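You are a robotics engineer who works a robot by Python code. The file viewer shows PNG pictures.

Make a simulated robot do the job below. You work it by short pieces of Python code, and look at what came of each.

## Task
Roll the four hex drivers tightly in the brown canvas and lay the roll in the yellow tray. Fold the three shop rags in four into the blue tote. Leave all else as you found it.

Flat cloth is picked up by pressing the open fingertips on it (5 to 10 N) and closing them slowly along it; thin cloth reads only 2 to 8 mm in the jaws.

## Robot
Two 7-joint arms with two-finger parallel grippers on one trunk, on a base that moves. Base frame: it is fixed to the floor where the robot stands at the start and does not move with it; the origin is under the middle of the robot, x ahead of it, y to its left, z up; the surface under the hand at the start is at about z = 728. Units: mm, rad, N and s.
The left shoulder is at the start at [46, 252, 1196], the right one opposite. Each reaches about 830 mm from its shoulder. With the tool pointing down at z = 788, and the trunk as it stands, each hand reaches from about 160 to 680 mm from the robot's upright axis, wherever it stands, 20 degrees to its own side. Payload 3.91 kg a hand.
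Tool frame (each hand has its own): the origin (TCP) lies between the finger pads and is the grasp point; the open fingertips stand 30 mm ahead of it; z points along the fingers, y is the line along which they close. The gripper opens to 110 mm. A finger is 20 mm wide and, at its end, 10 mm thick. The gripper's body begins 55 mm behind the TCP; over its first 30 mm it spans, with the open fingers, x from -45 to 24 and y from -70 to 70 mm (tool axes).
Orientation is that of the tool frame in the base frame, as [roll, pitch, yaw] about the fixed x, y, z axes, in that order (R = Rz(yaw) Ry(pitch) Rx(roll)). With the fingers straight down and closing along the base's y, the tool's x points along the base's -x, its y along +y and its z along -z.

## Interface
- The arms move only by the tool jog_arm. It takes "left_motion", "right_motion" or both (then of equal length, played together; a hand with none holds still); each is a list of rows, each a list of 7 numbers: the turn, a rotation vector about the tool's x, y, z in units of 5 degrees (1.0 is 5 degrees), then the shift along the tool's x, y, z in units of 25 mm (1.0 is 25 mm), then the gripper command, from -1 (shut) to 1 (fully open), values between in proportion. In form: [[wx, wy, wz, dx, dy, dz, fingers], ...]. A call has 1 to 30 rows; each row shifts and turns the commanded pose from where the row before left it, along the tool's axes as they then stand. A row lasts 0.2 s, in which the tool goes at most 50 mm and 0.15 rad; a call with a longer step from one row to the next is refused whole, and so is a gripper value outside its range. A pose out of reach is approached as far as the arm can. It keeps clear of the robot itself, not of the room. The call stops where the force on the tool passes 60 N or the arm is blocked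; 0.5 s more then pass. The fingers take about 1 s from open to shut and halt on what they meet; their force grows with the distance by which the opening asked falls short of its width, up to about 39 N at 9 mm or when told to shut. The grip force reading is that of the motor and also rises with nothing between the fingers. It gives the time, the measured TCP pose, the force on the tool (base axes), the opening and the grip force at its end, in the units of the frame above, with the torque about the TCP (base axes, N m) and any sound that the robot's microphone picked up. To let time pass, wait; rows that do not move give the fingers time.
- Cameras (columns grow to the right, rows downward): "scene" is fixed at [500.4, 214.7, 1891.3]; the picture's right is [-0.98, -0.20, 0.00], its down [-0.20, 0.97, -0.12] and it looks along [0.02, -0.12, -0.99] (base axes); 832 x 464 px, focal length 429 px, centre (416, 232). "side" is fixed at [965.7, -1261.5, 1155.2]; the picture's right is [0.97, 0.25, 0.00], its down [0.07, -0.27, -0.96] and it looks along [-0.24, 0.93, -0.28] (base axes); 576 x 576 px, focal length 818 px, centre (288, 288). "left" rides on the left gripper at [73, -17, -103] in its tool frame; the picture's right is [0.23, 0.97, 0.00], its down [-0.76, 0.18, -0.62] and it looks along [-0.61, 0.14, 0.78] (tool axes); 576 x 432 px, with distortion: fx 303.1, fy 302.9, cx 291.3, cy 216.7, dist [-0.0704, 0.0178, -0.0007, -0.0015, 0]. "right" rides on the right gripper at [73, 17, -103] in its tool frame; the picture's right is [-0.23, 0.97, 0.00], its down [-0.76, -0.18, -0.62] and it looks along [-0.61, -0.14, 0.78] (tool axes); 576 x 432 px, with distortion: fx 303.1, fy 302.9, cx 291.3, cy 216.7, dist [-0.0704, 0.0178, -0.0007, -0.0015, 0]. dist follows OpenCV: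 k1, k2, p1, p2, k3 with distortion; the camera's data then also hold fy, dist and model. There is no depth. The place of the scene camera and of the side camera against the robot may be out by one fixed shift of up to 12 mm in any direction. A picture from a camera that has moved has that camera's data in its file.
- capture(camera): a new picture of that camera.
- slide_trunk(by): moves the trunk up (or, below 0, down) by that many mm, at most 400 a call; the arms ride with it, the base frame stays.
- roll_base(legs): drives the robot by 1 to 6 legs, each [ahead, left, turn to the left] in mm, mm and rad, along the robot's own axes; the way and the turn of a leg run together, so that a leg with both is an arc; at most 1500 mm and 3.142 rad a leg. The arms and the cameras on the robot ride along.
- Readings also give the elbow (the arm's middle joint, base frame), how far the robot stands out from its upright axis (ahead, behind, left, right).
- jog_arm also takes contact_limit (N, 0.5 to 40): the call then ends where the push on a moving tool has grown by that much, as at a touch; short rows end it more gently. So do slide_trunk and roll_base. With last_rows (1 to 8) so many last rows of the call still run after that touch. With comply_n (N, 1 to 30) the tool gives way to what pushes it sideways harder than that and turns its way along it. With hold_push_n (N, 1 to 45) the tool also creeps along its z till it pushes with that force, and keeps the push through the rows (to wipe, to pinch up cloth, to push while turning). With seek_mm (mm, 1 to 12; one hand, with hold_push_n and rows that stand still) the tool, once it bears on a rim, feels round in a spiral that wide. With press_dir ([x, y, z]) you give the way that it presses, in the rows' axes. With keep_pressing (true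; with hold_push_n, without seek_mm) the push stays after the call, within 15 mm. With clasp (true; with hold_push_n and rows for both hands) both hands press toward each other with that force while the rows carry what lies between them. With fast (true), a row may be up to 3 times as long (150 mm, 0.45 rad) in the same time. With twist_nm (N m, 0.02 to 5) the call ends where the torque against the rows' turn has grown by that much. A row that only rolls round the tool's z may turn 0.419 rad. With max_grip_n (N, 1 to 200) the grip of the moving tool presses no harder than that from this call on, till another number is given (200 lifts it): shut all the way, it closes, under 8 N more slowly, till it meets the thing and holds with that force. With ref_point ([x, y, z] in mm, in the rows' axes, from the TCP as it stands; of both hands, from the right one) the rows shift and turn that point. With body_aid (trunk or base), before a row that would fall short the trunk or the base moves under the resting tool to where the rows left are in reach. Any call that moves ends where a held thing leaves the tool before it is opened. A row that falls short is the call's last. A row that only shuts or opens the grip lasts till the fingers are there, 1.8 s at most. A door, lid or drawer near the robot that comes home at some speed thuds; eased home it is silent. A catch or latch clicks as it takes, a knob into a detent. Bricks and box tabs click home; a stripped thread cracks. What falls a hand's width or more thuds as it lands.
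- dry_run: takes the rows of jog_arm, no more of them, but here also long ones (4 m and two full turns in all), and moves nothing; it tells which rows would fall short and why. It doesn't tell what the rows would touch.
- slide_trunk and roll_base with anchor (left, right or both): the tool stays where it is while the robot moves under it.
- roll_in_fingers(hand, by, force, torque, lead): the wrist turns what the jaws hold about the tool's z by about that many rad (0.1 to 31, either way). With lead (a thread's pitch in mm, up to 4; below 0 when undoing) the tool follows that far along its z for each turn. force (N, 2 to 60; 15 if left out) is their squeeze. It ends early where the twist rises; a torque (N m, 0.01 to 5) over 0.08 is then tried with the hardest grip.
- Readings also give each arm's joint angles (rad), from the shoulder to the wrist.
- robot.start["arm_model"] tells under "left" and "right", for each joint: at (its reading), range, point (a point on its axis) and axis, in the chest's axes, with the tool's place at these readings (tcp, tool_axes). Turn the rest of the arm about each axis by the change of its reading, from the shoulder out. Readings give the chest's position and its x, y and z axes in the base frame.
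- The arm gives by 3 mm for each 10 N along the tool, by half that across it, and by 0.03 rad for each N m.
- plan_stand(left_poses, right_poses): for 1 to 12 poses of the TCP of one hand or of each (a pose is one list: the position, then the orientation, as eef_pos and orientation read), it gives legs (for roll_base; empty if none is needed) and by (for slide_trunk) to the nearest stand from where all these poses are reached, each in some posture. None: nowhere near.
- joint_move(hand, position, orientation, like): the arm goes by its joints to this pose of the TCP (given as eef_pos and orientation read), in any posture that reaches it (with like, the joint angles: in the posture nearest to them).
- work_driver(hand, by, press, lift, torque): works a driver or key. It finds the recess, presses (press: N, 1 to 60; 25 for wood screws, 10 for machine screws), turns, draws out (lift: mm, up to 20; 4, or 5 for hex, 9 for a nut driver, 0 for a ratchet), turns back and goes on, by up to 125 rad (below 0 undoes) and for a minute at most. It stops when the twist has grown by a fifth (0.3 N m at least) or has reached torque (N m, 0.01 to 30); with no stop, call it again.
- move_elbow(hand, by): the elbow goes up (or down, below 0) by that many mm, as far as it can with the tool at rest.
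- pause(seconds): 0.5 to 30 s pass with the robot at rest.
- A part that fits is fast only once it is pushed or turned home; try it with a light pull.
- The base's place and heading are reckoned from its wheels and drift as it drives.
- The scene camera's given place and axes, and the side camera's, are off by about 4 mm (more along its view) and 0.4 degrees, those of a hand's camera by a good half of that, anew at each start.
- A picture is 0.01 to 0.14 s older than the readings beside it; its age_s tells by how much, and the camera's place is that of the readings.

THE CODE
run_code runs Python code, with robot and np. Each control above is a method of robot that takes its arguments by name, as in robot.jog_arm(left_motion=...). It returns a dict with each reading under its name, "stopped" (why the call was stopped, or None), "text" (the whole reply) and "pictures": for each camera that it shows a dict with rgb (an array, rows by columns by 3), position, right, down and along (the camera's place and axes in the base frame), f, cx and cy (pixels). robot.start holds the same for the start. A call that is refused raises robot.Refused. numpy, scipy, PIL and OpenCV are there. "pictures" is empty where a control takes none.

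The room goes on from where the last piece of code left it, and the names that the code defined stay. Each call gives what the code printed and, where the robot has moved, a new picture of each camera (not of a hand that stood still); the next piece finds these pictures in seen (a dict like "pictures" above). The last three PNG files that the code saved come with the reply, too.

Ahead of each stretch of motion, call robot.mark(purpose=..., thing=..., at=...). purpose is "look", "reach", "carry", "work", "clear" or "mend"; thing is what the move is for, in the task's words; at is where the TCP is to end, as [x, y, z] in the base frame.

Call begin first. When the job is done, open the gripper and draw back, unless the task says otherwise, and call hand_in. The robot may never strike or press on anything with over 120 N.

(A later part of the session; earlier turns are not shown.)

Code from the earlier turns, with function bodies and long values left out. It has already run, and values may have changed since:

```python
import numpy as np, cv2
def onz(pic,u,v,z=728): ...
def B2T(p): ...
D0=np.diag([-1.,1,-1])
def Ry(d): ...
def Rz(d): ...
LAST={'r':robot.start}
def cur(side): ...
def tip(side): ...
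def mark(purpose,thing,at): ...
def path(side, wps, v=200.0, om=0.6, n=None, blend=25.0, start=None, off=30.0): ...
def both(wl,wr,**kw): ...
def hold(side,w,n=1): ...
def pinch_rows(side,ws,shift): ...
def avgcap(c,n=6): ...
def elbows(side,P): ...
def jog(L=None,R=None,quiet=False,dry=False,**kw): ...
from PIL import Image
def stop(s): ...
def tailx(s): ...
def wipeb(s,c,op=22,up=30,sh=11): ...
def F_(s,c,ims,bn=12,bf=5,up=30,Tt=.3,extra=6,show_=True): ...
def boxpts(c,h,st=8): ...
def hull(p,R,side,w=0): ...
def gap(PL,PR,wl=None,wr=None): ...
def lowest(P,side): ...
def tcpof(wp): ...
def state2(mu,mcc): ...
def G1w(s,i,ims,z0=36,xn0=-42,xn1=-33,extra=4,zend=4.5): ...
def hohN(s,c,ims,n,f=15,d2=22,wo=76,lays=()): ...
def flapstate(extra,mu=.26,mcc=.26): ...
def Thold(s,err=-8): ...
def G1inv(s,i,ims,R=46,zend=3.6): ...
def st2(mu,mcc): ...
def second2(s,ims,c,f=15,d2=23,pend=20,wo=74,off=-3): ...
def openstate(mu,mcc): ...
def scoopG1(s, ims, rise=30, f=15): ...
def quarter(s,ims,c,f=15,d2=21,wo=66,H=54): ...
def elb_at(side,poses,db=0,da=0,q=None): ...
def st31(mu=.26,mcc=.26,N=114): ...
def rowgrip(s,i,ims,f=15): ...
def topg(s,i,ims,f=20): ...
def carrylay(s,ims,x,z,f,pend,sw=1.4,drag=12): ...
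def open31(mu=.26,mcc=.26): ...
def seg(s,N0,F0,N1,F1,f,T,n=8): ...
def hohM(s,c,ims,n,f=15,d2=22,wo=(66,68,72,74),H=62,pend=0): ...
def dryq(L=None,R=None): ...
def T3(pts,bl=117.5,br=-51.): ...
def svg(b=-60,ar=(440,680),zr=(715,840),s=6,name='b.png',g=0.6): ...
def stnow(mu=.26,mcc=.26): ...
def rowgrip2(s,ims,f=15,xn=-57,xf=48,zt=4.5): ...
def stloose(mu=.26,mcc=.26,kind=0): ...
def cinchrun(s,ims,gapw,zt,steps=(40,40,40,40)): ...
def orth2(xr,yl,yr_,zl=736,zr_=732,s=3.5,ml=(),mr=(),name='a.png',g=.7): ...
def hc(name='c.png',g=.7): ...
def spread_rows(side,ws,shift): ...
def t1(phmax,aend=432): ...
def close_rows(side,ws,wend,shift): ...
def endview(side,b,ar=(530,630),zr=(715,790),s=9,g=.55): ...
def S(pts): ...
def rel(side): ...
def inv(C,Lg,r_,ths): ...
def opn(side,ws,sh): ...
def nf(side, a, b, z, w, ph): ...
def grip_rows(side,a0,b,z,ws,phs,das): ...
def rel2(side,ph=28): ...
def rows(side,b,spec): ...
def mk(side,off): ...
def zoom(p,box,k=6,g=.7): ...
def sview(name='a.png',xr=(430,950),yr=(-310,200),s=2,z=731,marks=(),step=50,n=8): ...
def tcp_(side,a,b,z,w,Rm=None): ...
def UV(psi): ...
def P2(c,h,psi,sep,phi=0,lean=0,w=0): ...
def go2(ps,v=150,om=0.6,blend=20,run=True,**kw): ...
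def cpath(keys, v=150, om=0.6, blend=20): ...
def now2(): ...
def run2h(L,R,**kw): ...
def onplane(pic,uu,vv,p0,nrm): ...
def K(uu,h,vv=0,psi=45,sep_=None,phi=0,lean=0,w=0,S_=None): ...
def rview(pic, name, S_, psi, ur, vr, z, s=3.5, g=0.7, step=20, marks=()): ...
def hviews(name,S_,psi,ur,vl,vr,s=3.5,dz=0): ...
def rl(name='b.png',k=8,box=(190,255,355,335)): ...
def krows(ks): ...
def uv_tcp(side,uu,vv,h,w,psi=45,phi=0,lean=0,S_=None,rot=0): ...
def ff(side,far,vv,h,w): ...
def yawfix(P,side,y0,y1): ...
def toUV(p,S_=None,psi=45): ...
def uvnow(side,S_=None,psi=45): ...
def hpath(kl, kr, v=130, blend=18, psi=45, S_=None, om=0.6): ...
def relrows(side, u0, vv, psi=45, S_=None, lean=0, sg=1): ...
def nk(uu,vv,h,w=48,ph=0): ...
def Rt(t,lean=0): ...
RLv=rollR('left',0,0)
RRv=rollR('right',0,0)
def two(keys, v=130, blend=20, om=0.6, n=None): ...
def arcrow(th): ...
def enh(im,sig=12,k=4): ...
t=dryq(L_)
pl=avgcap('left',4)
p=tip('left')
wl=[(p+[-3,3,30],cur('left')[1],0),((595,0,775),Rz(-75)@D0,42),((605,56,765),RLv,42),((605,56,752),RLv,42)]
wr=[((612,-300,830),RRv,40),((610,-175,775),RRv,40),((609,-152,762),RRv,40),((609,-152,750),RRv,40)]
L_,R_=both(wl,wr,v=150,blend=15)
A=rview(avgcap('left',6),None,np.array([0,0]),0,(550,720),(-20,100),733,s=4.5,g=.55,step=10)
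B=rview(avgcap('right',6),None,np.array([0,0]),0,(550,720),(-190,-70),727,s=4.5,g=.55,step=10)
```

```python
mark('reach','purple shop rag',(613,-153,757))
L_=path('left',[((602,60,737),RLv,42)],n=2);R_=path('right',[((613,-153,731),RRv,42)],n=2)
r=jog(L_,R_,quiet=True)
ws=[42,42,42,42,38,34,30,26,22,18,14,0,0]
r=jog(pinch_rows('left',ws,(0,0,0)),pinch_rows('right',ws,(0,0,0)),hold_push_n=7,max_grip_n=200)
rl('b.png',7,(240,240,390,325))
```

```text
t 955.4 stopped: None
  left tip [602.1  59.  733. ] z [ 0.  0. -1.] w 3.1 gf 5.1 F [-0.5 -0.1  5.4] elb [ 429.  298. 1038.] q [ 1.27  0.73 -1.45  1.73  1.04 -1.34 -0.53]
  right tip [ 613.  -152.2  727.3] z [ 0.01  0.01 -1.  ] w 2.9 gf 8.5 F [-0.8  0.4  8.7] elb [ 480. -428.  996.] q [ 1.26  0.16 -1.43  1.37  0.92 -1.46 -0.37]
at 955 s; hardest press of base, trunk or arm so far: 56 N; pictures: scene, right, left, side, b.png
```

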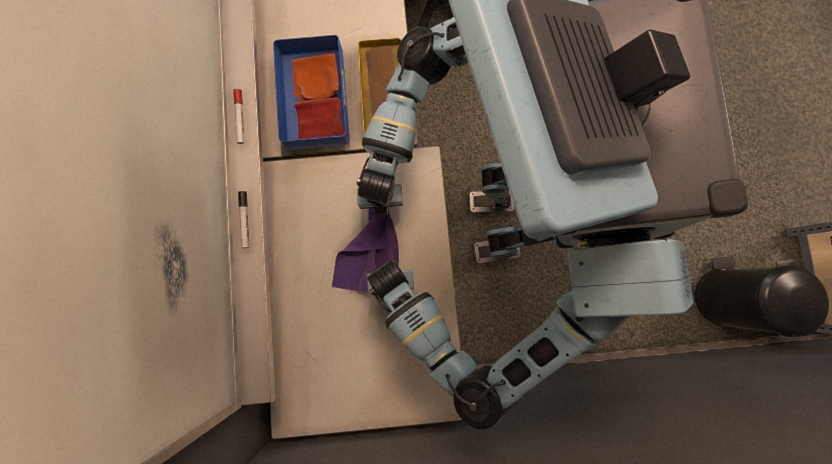

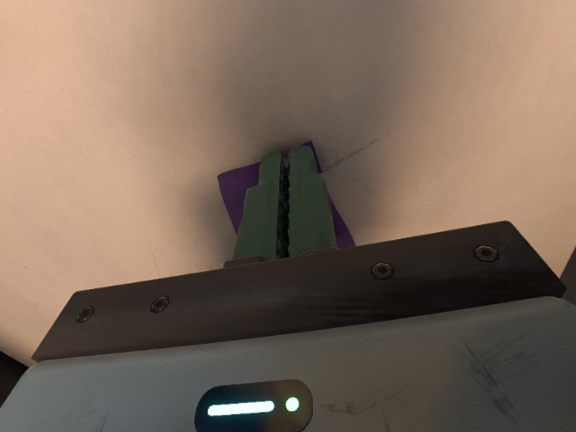

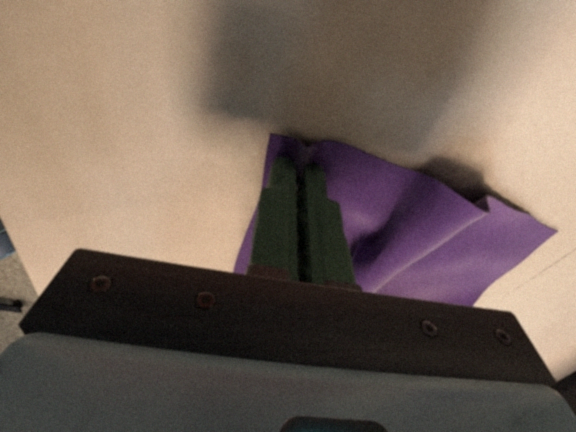

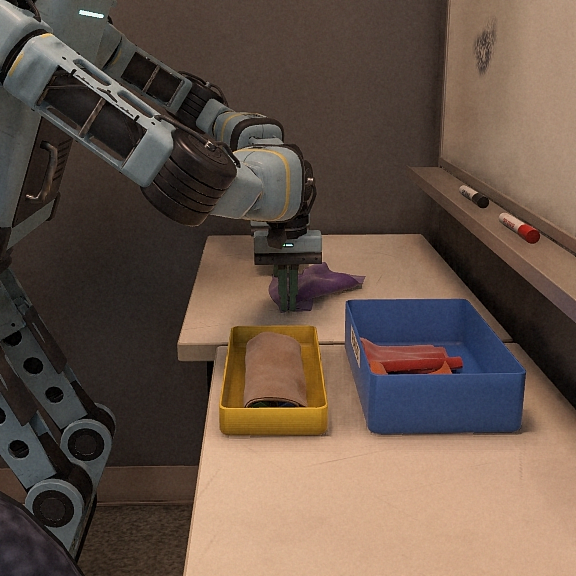

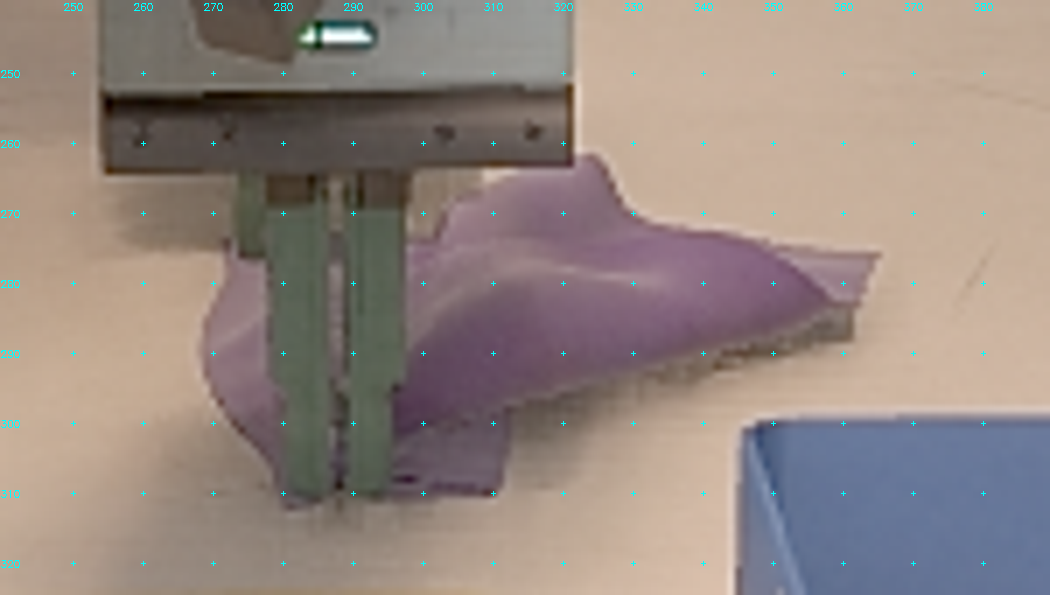

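```python
PL0=tip('left').copy();PR0=tip('right').copy()
mark('work','purple shop rag',PR0+np.array([130,0,255]))
L_,R_=two([(0,0,40,0,0),(40,0,150,0,0),(130,0,225,0,0)],v=150)
L_=hold('left',0,3)+L_;R_=hold('right',0,3)+R_
r=run2h(L_,R_)
rl('b.png',5,(280,140,450,330))
```

```text
14 every row is in reach gap 121.0
t 958.8 stopped: None
  left tip [733.1  60.9 954.5] z [-0. -0. -1.] w 2.9 gf 4.3 F [0.4 0.3 0.2] elb [ 500.  260. 1136.] q [ 1.68  0.59 -1.26  1.44  1.35 -1.72 -0.77]
  right tip [ 744.6 -151.4  948.3] z [-0.01 -0.01 -1.  ] w 2.9 gf 7.9 F [0.1 0.3 0.5] elb [ 540. -375. 1127.] q [ 1.67 -0.   -1.19  1.    1.15 -1.76 -0.66]
at 960 s; hardest press of base, trunk or arm so far: 56 N; pictures: scene, right, left, side, b.png
```

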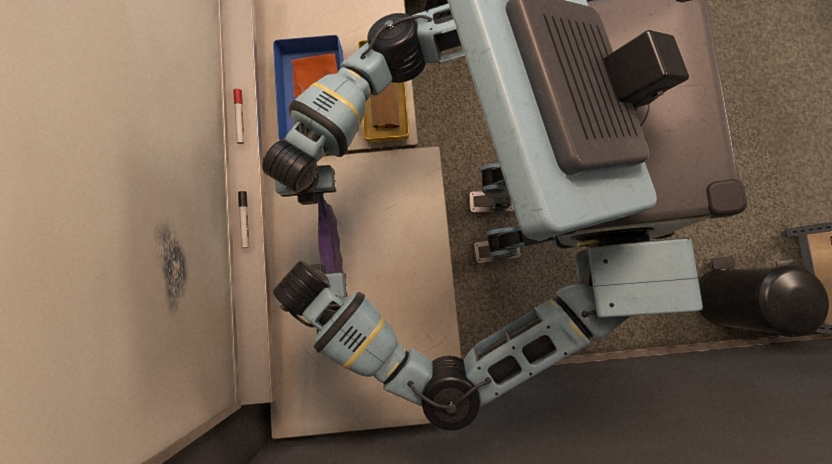

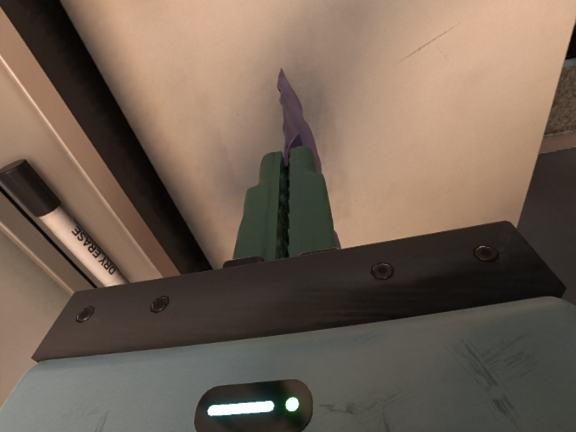

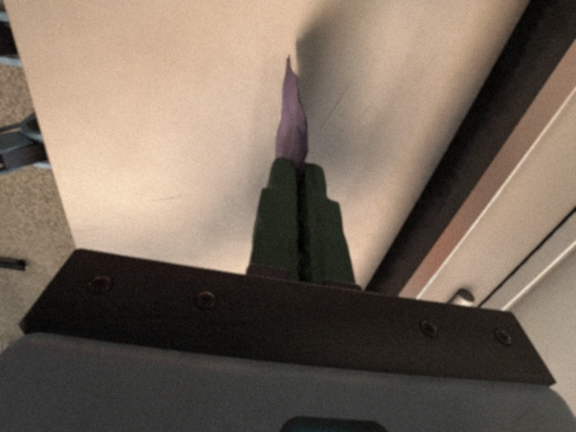

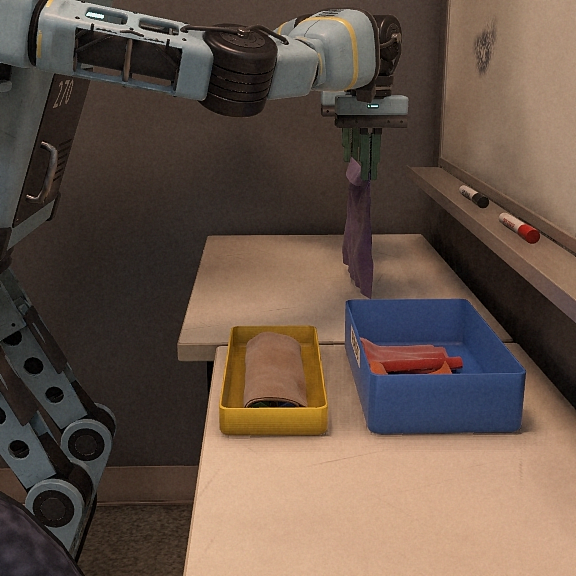

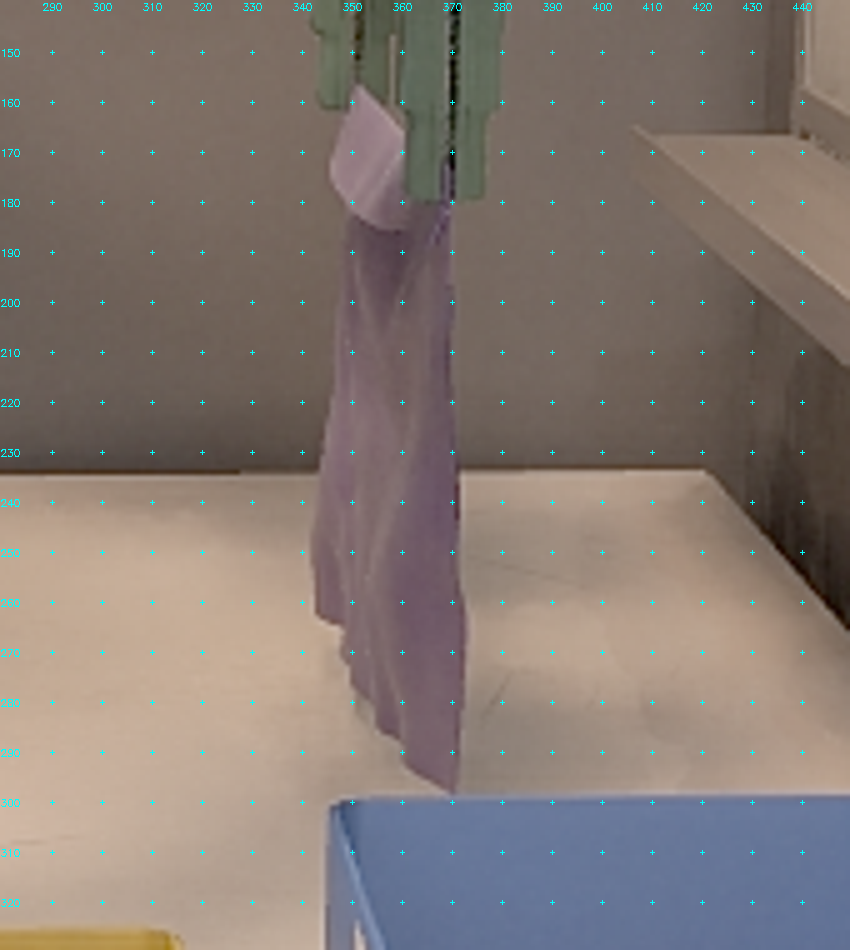

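```python
PL0=np.array([0,PL0[1],733.]);PR0=np.array([0,PR0[1],727.])
mark('work','purple shop rag',(545,-152,762))
keys=[(728,0,190,0,0),(695,0,163,0,0),(638,0,113,0,0),(585,0,65,0,0),(545,0,36,0,0),(530,0,27,0,0)]
L_,R_=two(keys,v=140,blend=15)
print(elbows('left',L_)[:,1].round())
r=run2h(L_,R_)
rl('b.png',6,(190,230,370,330))
sc=sview('a.png',xr=(460,820),yr=(-200,130),s=3,step=20,n=8)
```

```text
[261. 266. 277. 287. 296. 303. 310. 315. 320. 325. 330. 332.]
12 every row is in reach gap 122.0
t 962.7 stopped: None
  left tip [529.4  59.4 759.2] z [ 0.  0. -1.] w 2.9 gf 4.5 F [0.5 1.1 0. ] elb [ 399.  331. 1044.] q [ 1.22  0.86 -1.45  2.05  0.96 -1.42 -0.35]
  right tip [ 529.3 -152.7  754.1] z [-0. -0. -1.] w 2.9 gf 7.8 F [-0.2  0.6  0.6] elb [ 467. -454.  984.] q [ 1.21  0.24 -1.46  1.73  0.88 -1.6  -0.13]
at 963 s; hardest press of base, trunk or arm so far: 56 N; pictures: scene, right, left, side, b.png, a.png
```

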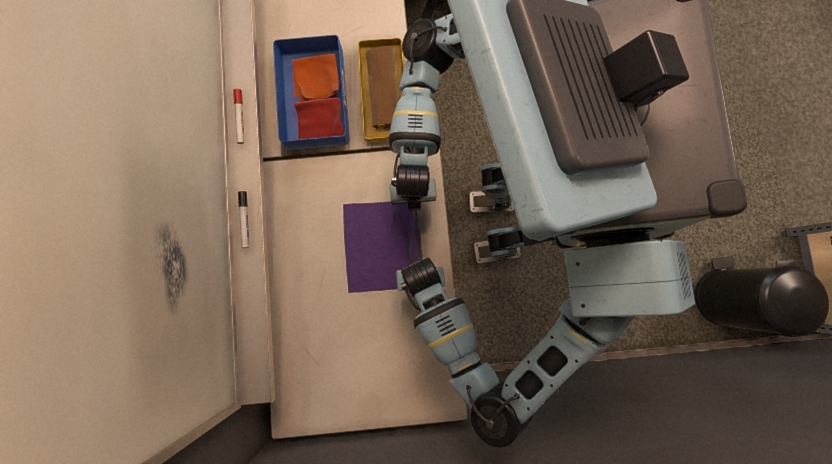

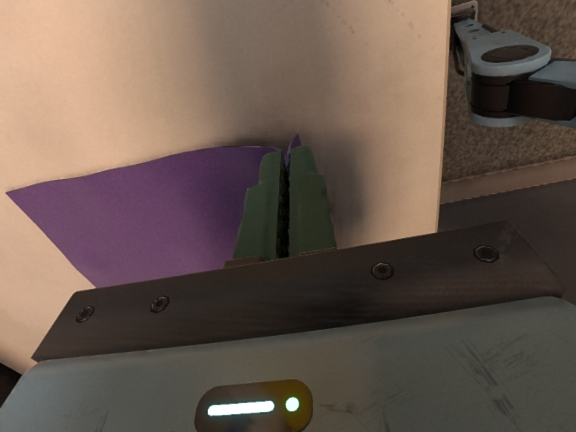

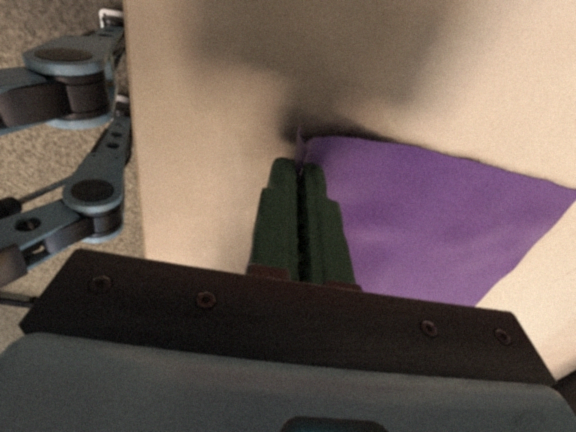

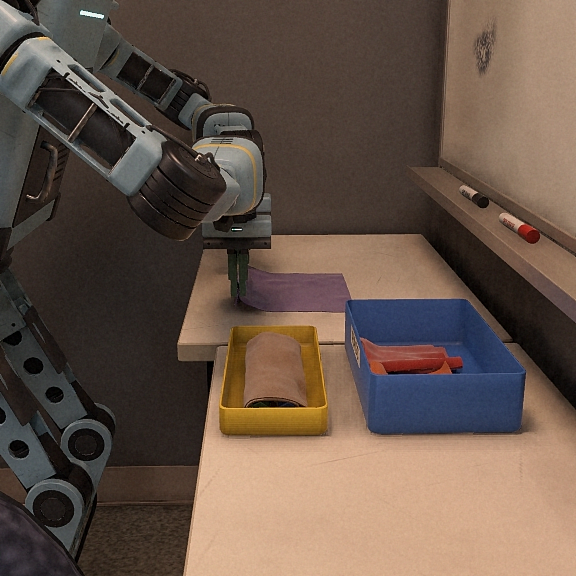

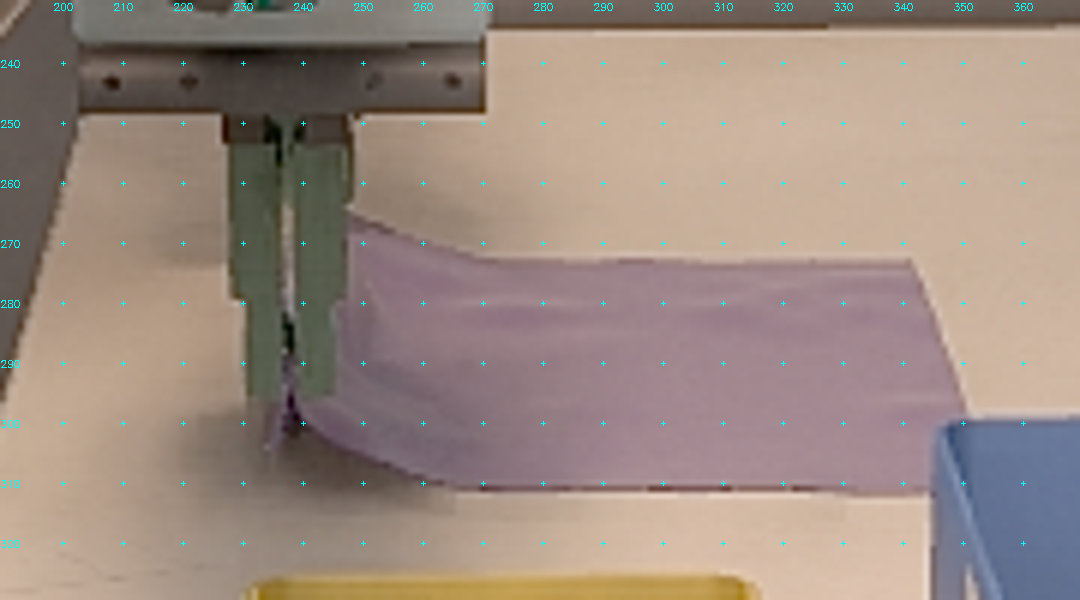

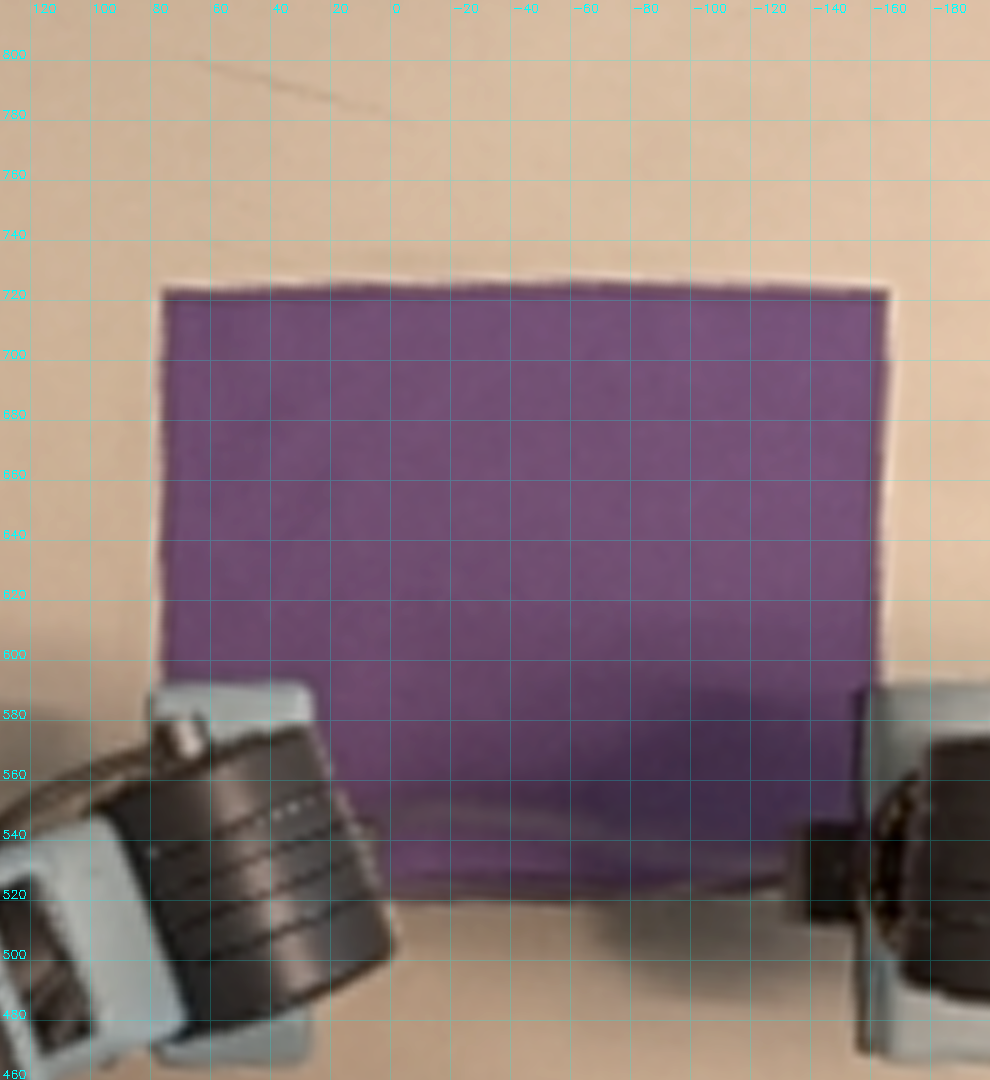

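```python
keys=[(532,0,15,0,0),(541,0,8,0,0),(547,0,3,0,0)]
L_,R_=two(keys,v=45,blend=4)
r=run2h(L_,R_)
r=jog(hold('left',0,3),hold('right',0,3),hold_push_n=4)
rl('b.png',8,(200,260,330,325))
Image.fromarray(np.hstack([zoom(avgcap('left',6),(220,100,380,240),4,.5),zoom(avgcap('right',6),(210,100,370,240),4,.5)])).save('a.png')
```

```text
5 every row is in reach gap 122.0
t 964.4 stopped: None
  left tip [547.5  61.  736. ] z [ 0.  0. -1.] w 3.1 gf 4.5 F [0.6 1.  0.6] elb [ 407.  321. 1039.] q [ 1.22  0.82 -1.48  1.93  0.97 -1.35 -0.41]
  right tip [ 547.3 -153.3  730.1] z [ 0.  0. -1.] w 2.9 gf 8.4 F [-0.4  0.3  1.1] elb [ 464. -450.  981.] q [ 1.19  0.23 -1.47  1.62  0.86 -1.53 -0.2 ]
t 965.5 stopped: None
  left tip [548.4  60.3 734.4] z [ 0.  0. -1.] w 3.1 gf 4.6 F [-0.   1.4  5.3] elb [ 406.  321. 1039.] q [ 1.22  0.81 -1.48  1.92  0.96 -1.35 -0.41]
  right tip [ 546.8 -153.4  728.9] z [ 0.01  0.   -1.  ] w 2.9 gf 8.6 F [0.1 0.3 3.1] elb [ 464. -450.  980.] q [ 1.19  0.23 -1.47  1.62  0.86 -1.52 -0.2 ]
at 965 s; hardest press of base, trunk or arm so far: 56 N; pictures: scene, right, left, side, b.png, a.png
```

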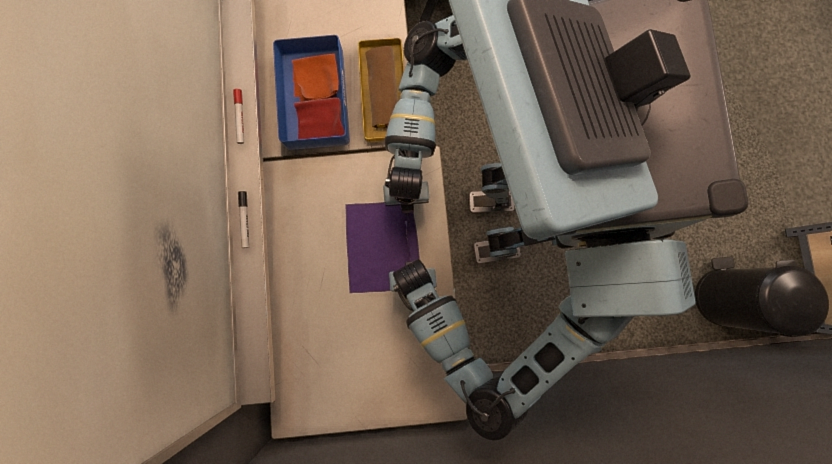

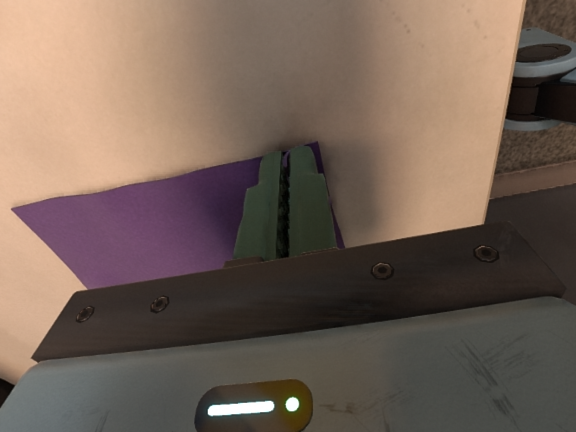

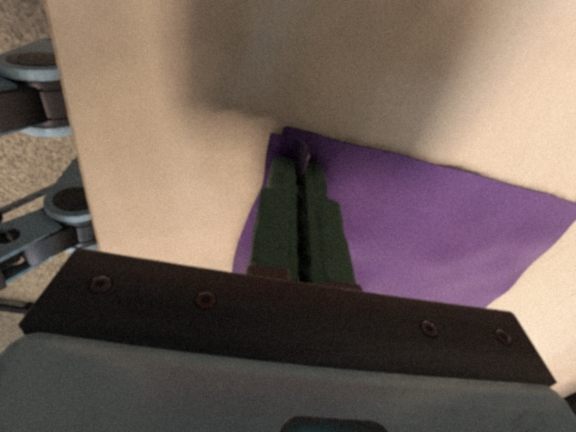

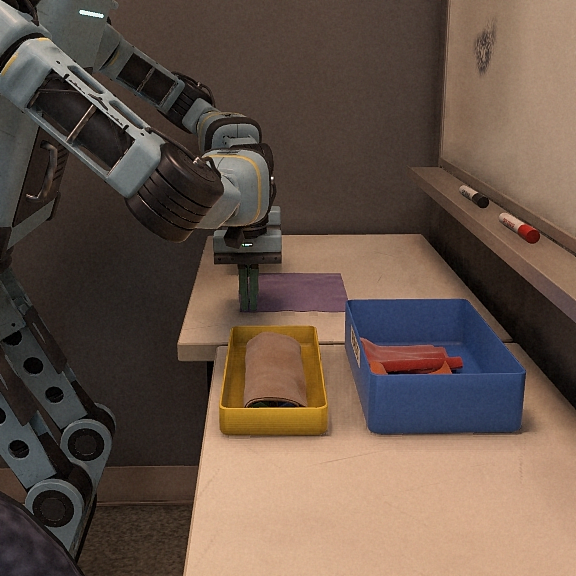

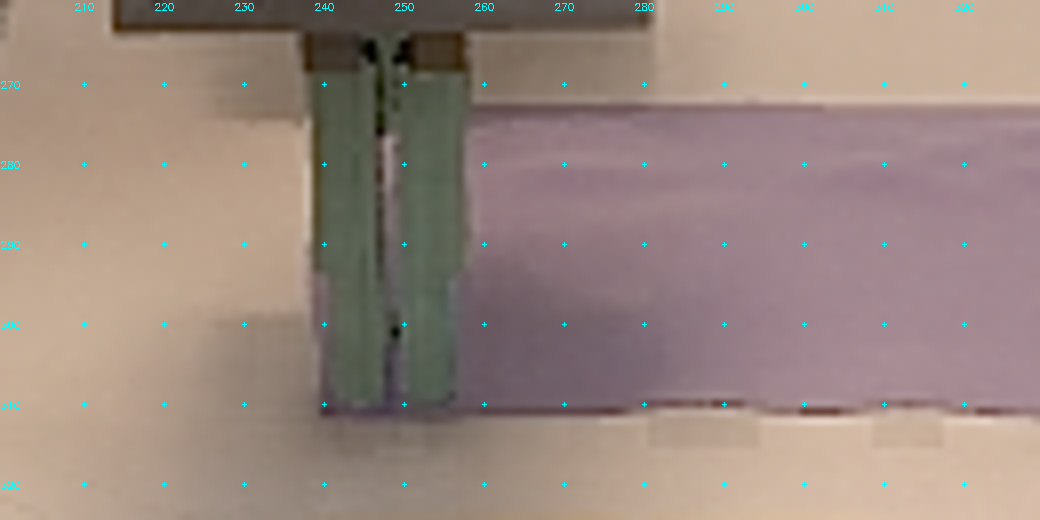

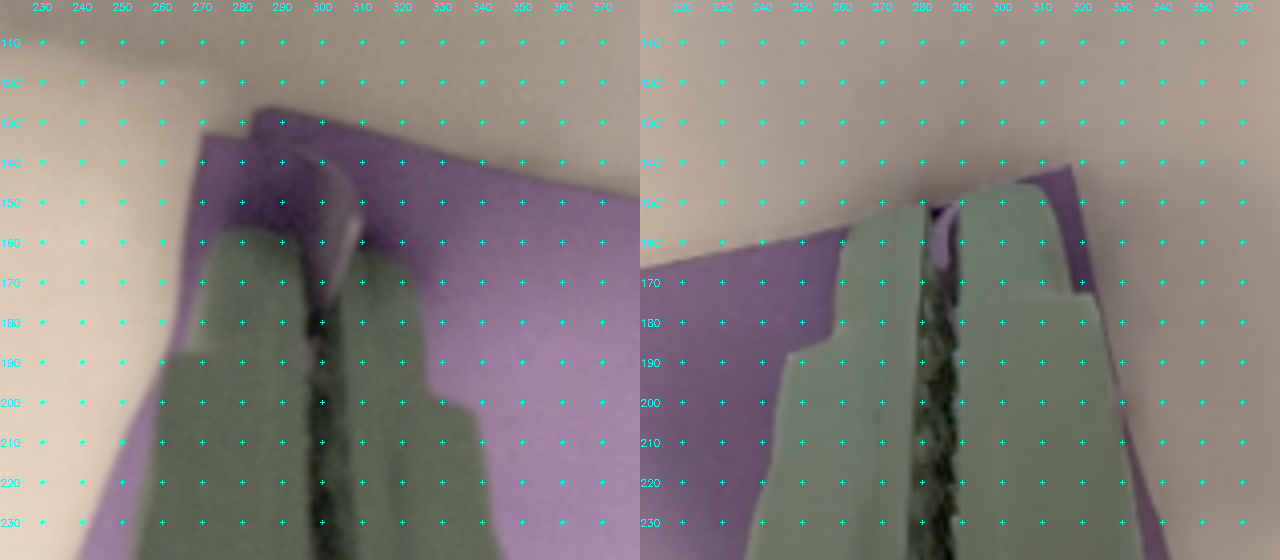

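```python
ws=[12,16,21,26,31,36,41,46,50,54]
def unp(side):
    p,Rm=cur(side);return [(p+np.array([-(w-3)/2-1.5,0,0]),Rm,w) for w in ws]
r=jog(unp('left'),unp('right'),hold_push_n=4)
rl('b.png',8,(200,260,330,325))
Image.fromarray(np.hstack([zoom(avgcap('left',6),(180,80,420,260),3,.5),zoom(avgcap('right',6),(170,80,410,260),3,.5)])).save('a.png')
sc=sview('c.png',xr=(440,760),yr=(-200,130),s=3,step=20,n=8)
```

```text
t 967.9 stopped: None
  left tip [521.3  59.8 734.4] z [-0.  0. -1.] w 53.6 gf 0.1 F [1.3 0.7 3.1] elb [ 395.  329. 1037.] q [ 1.18  0.85 -1.49  2.01  0.93 -1.36 -0.36]
  right tip [ 520.9 -152.7  728.8] z [ 0.    0.01 -1.  ] w 53.6 gf 0.1 F [1.2 0.4 4.8] elb [ 456. -456.  973.] q [ 1.16  0.24 -1.48  1.7   0.83 -1.55 -0.13]
at 968 s; hardest press of base, trunk or arm so far: 56 N; pictures: scene, right, left, side, b.png, a.png, c.png
```

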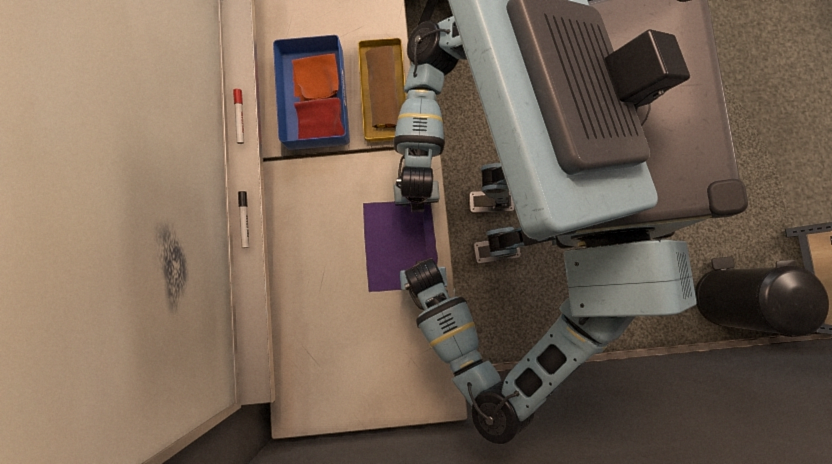

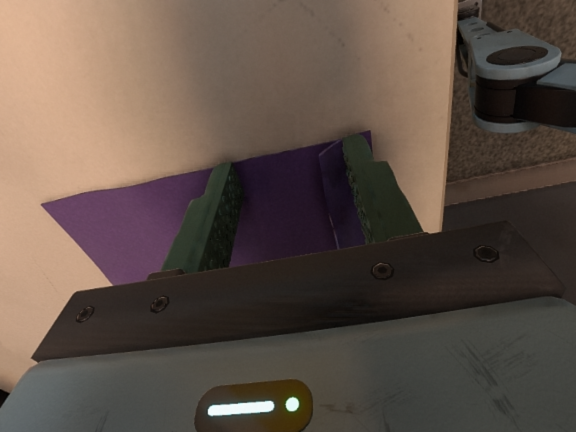

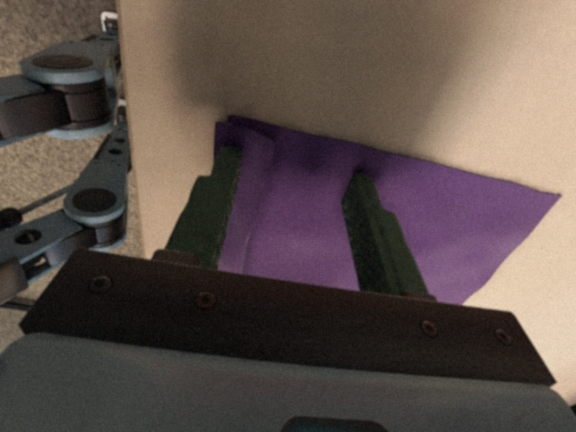

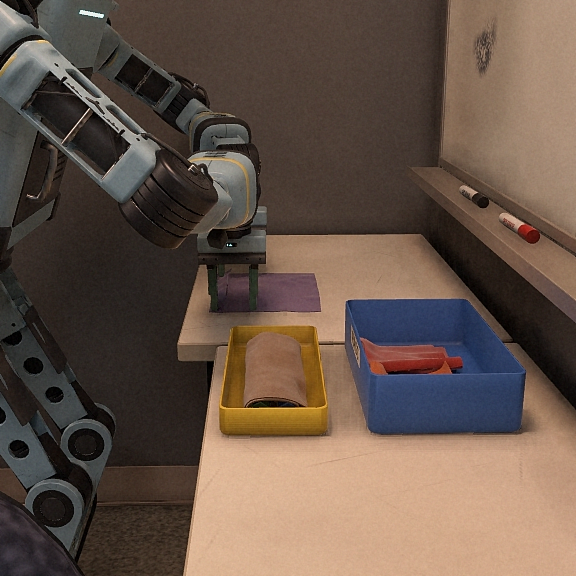

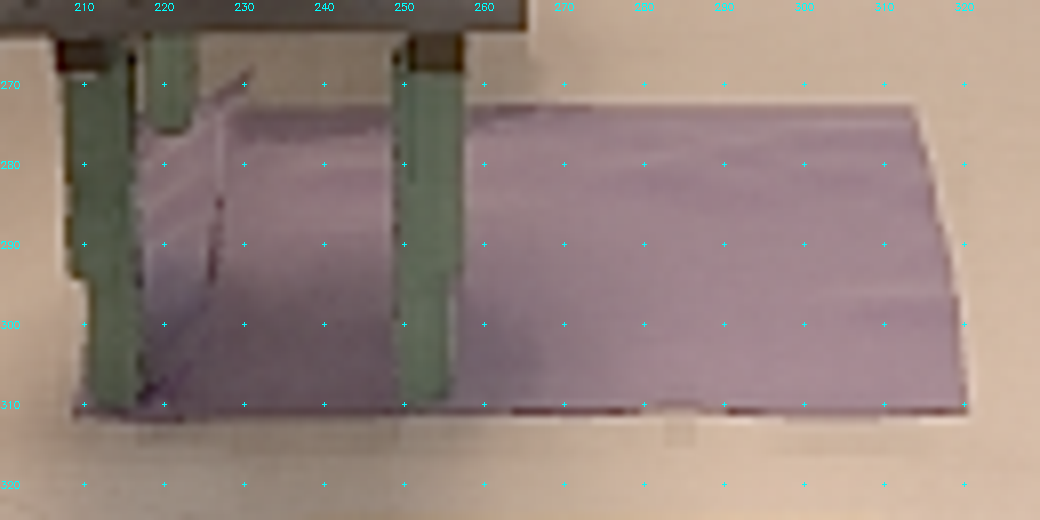

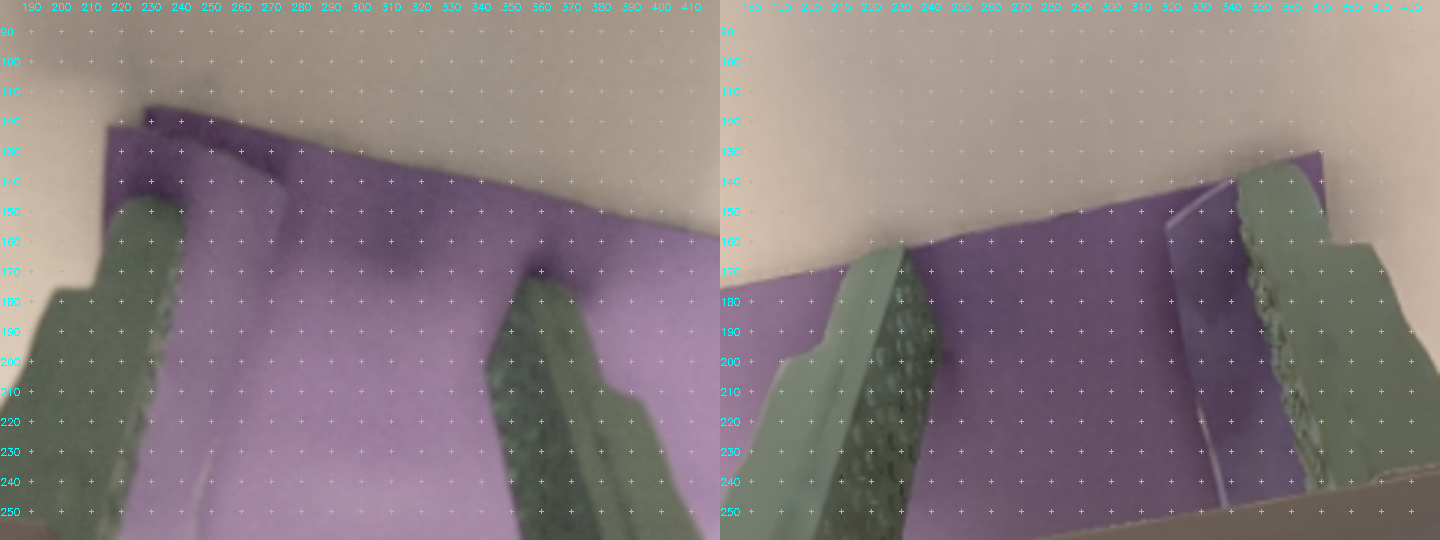

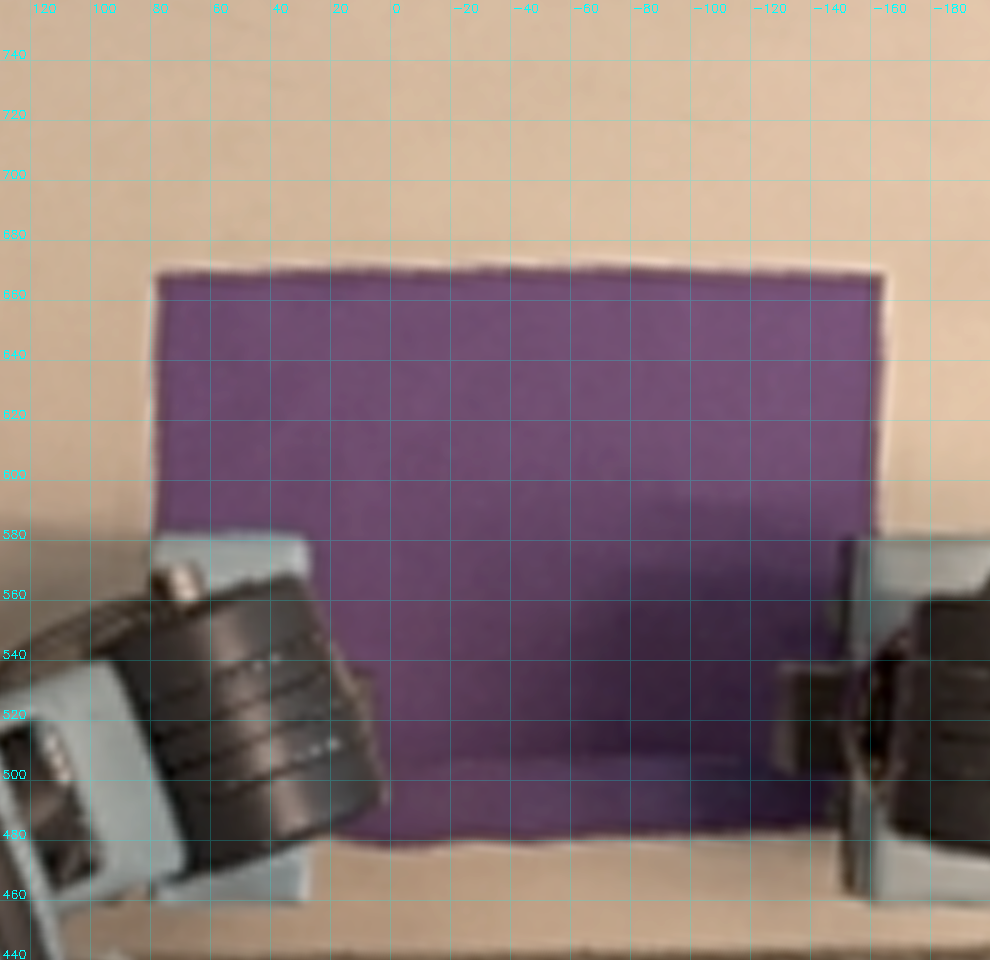

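```python
def tq(r): return {s:(B2T(r[s+'_torque'])[1].round(3),B2T(r[s+'_ft_force'])[2].round(1)) for s in ('left','right')}
print(tq(LAST['r']))
mark('mend','purple shop rag',(500,-153,758))
def tilt(side,dphi,w,n=1,shift=0.,dz=0.):
    p,Rm=cur(side);t=p+30*Rm[:,2];Q=Ry(dphi)@Rm
    return [(t+np.array([shift,0,dz])-30*Q[:,2],Q,w)]*n
r=jog(tilt('left',1.3,54,5,dz=-.7),tilt('right',1.3,54,5,dz=-.7),hold_push_n=12)
print(tq(r));print(cur('left')[1][:,2].round(4),cur('right')[1][:,2].round(4))
```

```text
{'left': (np.float64(0.104), np.float64(3.1)), 'right': (np.float64(0.076), np.float64(4.8))}
t 969.1 stopped: None
  left tip [521.6  59.7 733.5] z [-0.02  0.   -1.  ] w 53.6 gf 0.0 F [ 1.6  0.2 12.8] elb [ 397.  327. 1037.] q [ 1.19  0.84 -1.49  1.99  0.95 -1.36 -0.38]
  right tip [ 521.  -152.5  728. ] z [-0.02  0.   -1.  ] w 53.8 gf 0.1 F [ 1.2 -1.3 10.9] elb [ 457. -452.  973.] q [ 1.16  0.23 -1.48  1.68  0.86 -1.55 -0.15]
{'left': (np.float64(0.183), np.float64(12.8)), 'right': (np.float64(0.137), np.float64(10.9))}
[-0.0206  0.002  -0.9998] [-0.0246  0.0041 -0.9997]
at 969 s; hardest press of base, trunk or arm so far: 56 N; pictures: scene, side
```

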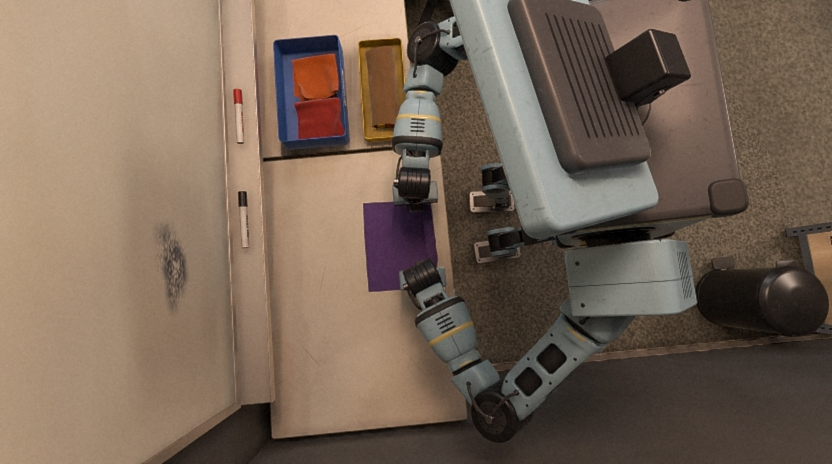

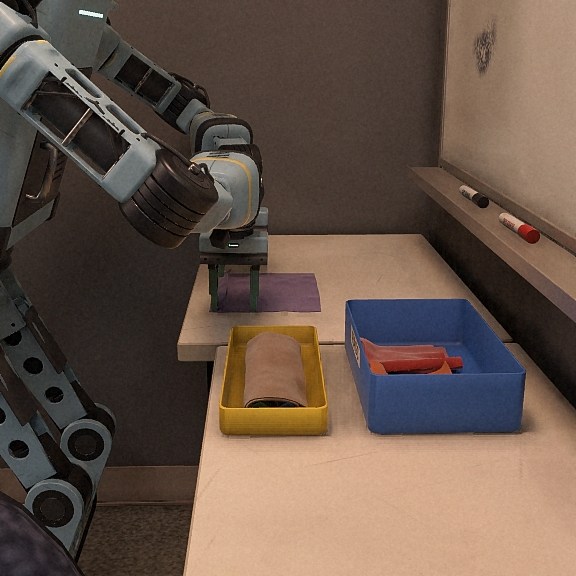

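```python
def rowsw(side,dphis,ws,shifts=None):
    p,Rm=cur(side);t=p+30*Rm[:,2];out=[]
    for i,(d,w) in enumerate(zip(dphis,ws)):
        Q=Ry(d)@Rm;out.append((t+np.array([0 if shifts is None else shifts[i],0,0])-30*Q[:,2],Q,w))
    return out
ws=[54,54,58,62,66,70,70]
r=jog(rowsw('left',[.3,.3,.3,.1,-.1,-.4,-.4],ws),rowsw('right',[.45,.45,.45,.25,0,-.3,-.3],ws),hold_push_n=11)
print(tq(r))
rl('b.png',8,(200,260,330,325))
Image.fromarray(np.hstack([zoom(avgcap('left',6),(180,80,420,260),3,.5),zoom(avgcap('right',6),(170,80,410,260),3,.5)])).save('a.png')
sc=sview('c.png',xr=(440,760),yr=(-200,130),s=2,step=20,n=8)
```

```text
t 971.0 stopped: None
  left tip [520.6  60.  733. ] z [-0.01  0.   -1.  ] w 69.7 gf 0.1 F [-1.8  1.1 12.4] elb [ 396.  328. 1036.] q [ 1.18  0.84 -1.49  2.    0.93 -1.36 -0.37]
  right tip [ 520.1 -152.   727.1] z [-0.01  0.   -1.  ] w 70.2 gf 0.1 F [-2.4  0.6 10.4] elb [ 456. -453.  973.] q [ 1.16  0.23 -1.48  1.68  0.84 -1.55 -0.14]
{'left': (np.float64(-0.233), np.float64(12.4)), 'right': (np.float64(-0.213), np.float64(10.4))}
at 971 s; hardest press of base, trunk or arm so far: 56 N; pictures: scene, right, left, side, b.png, a.png, c.png
```

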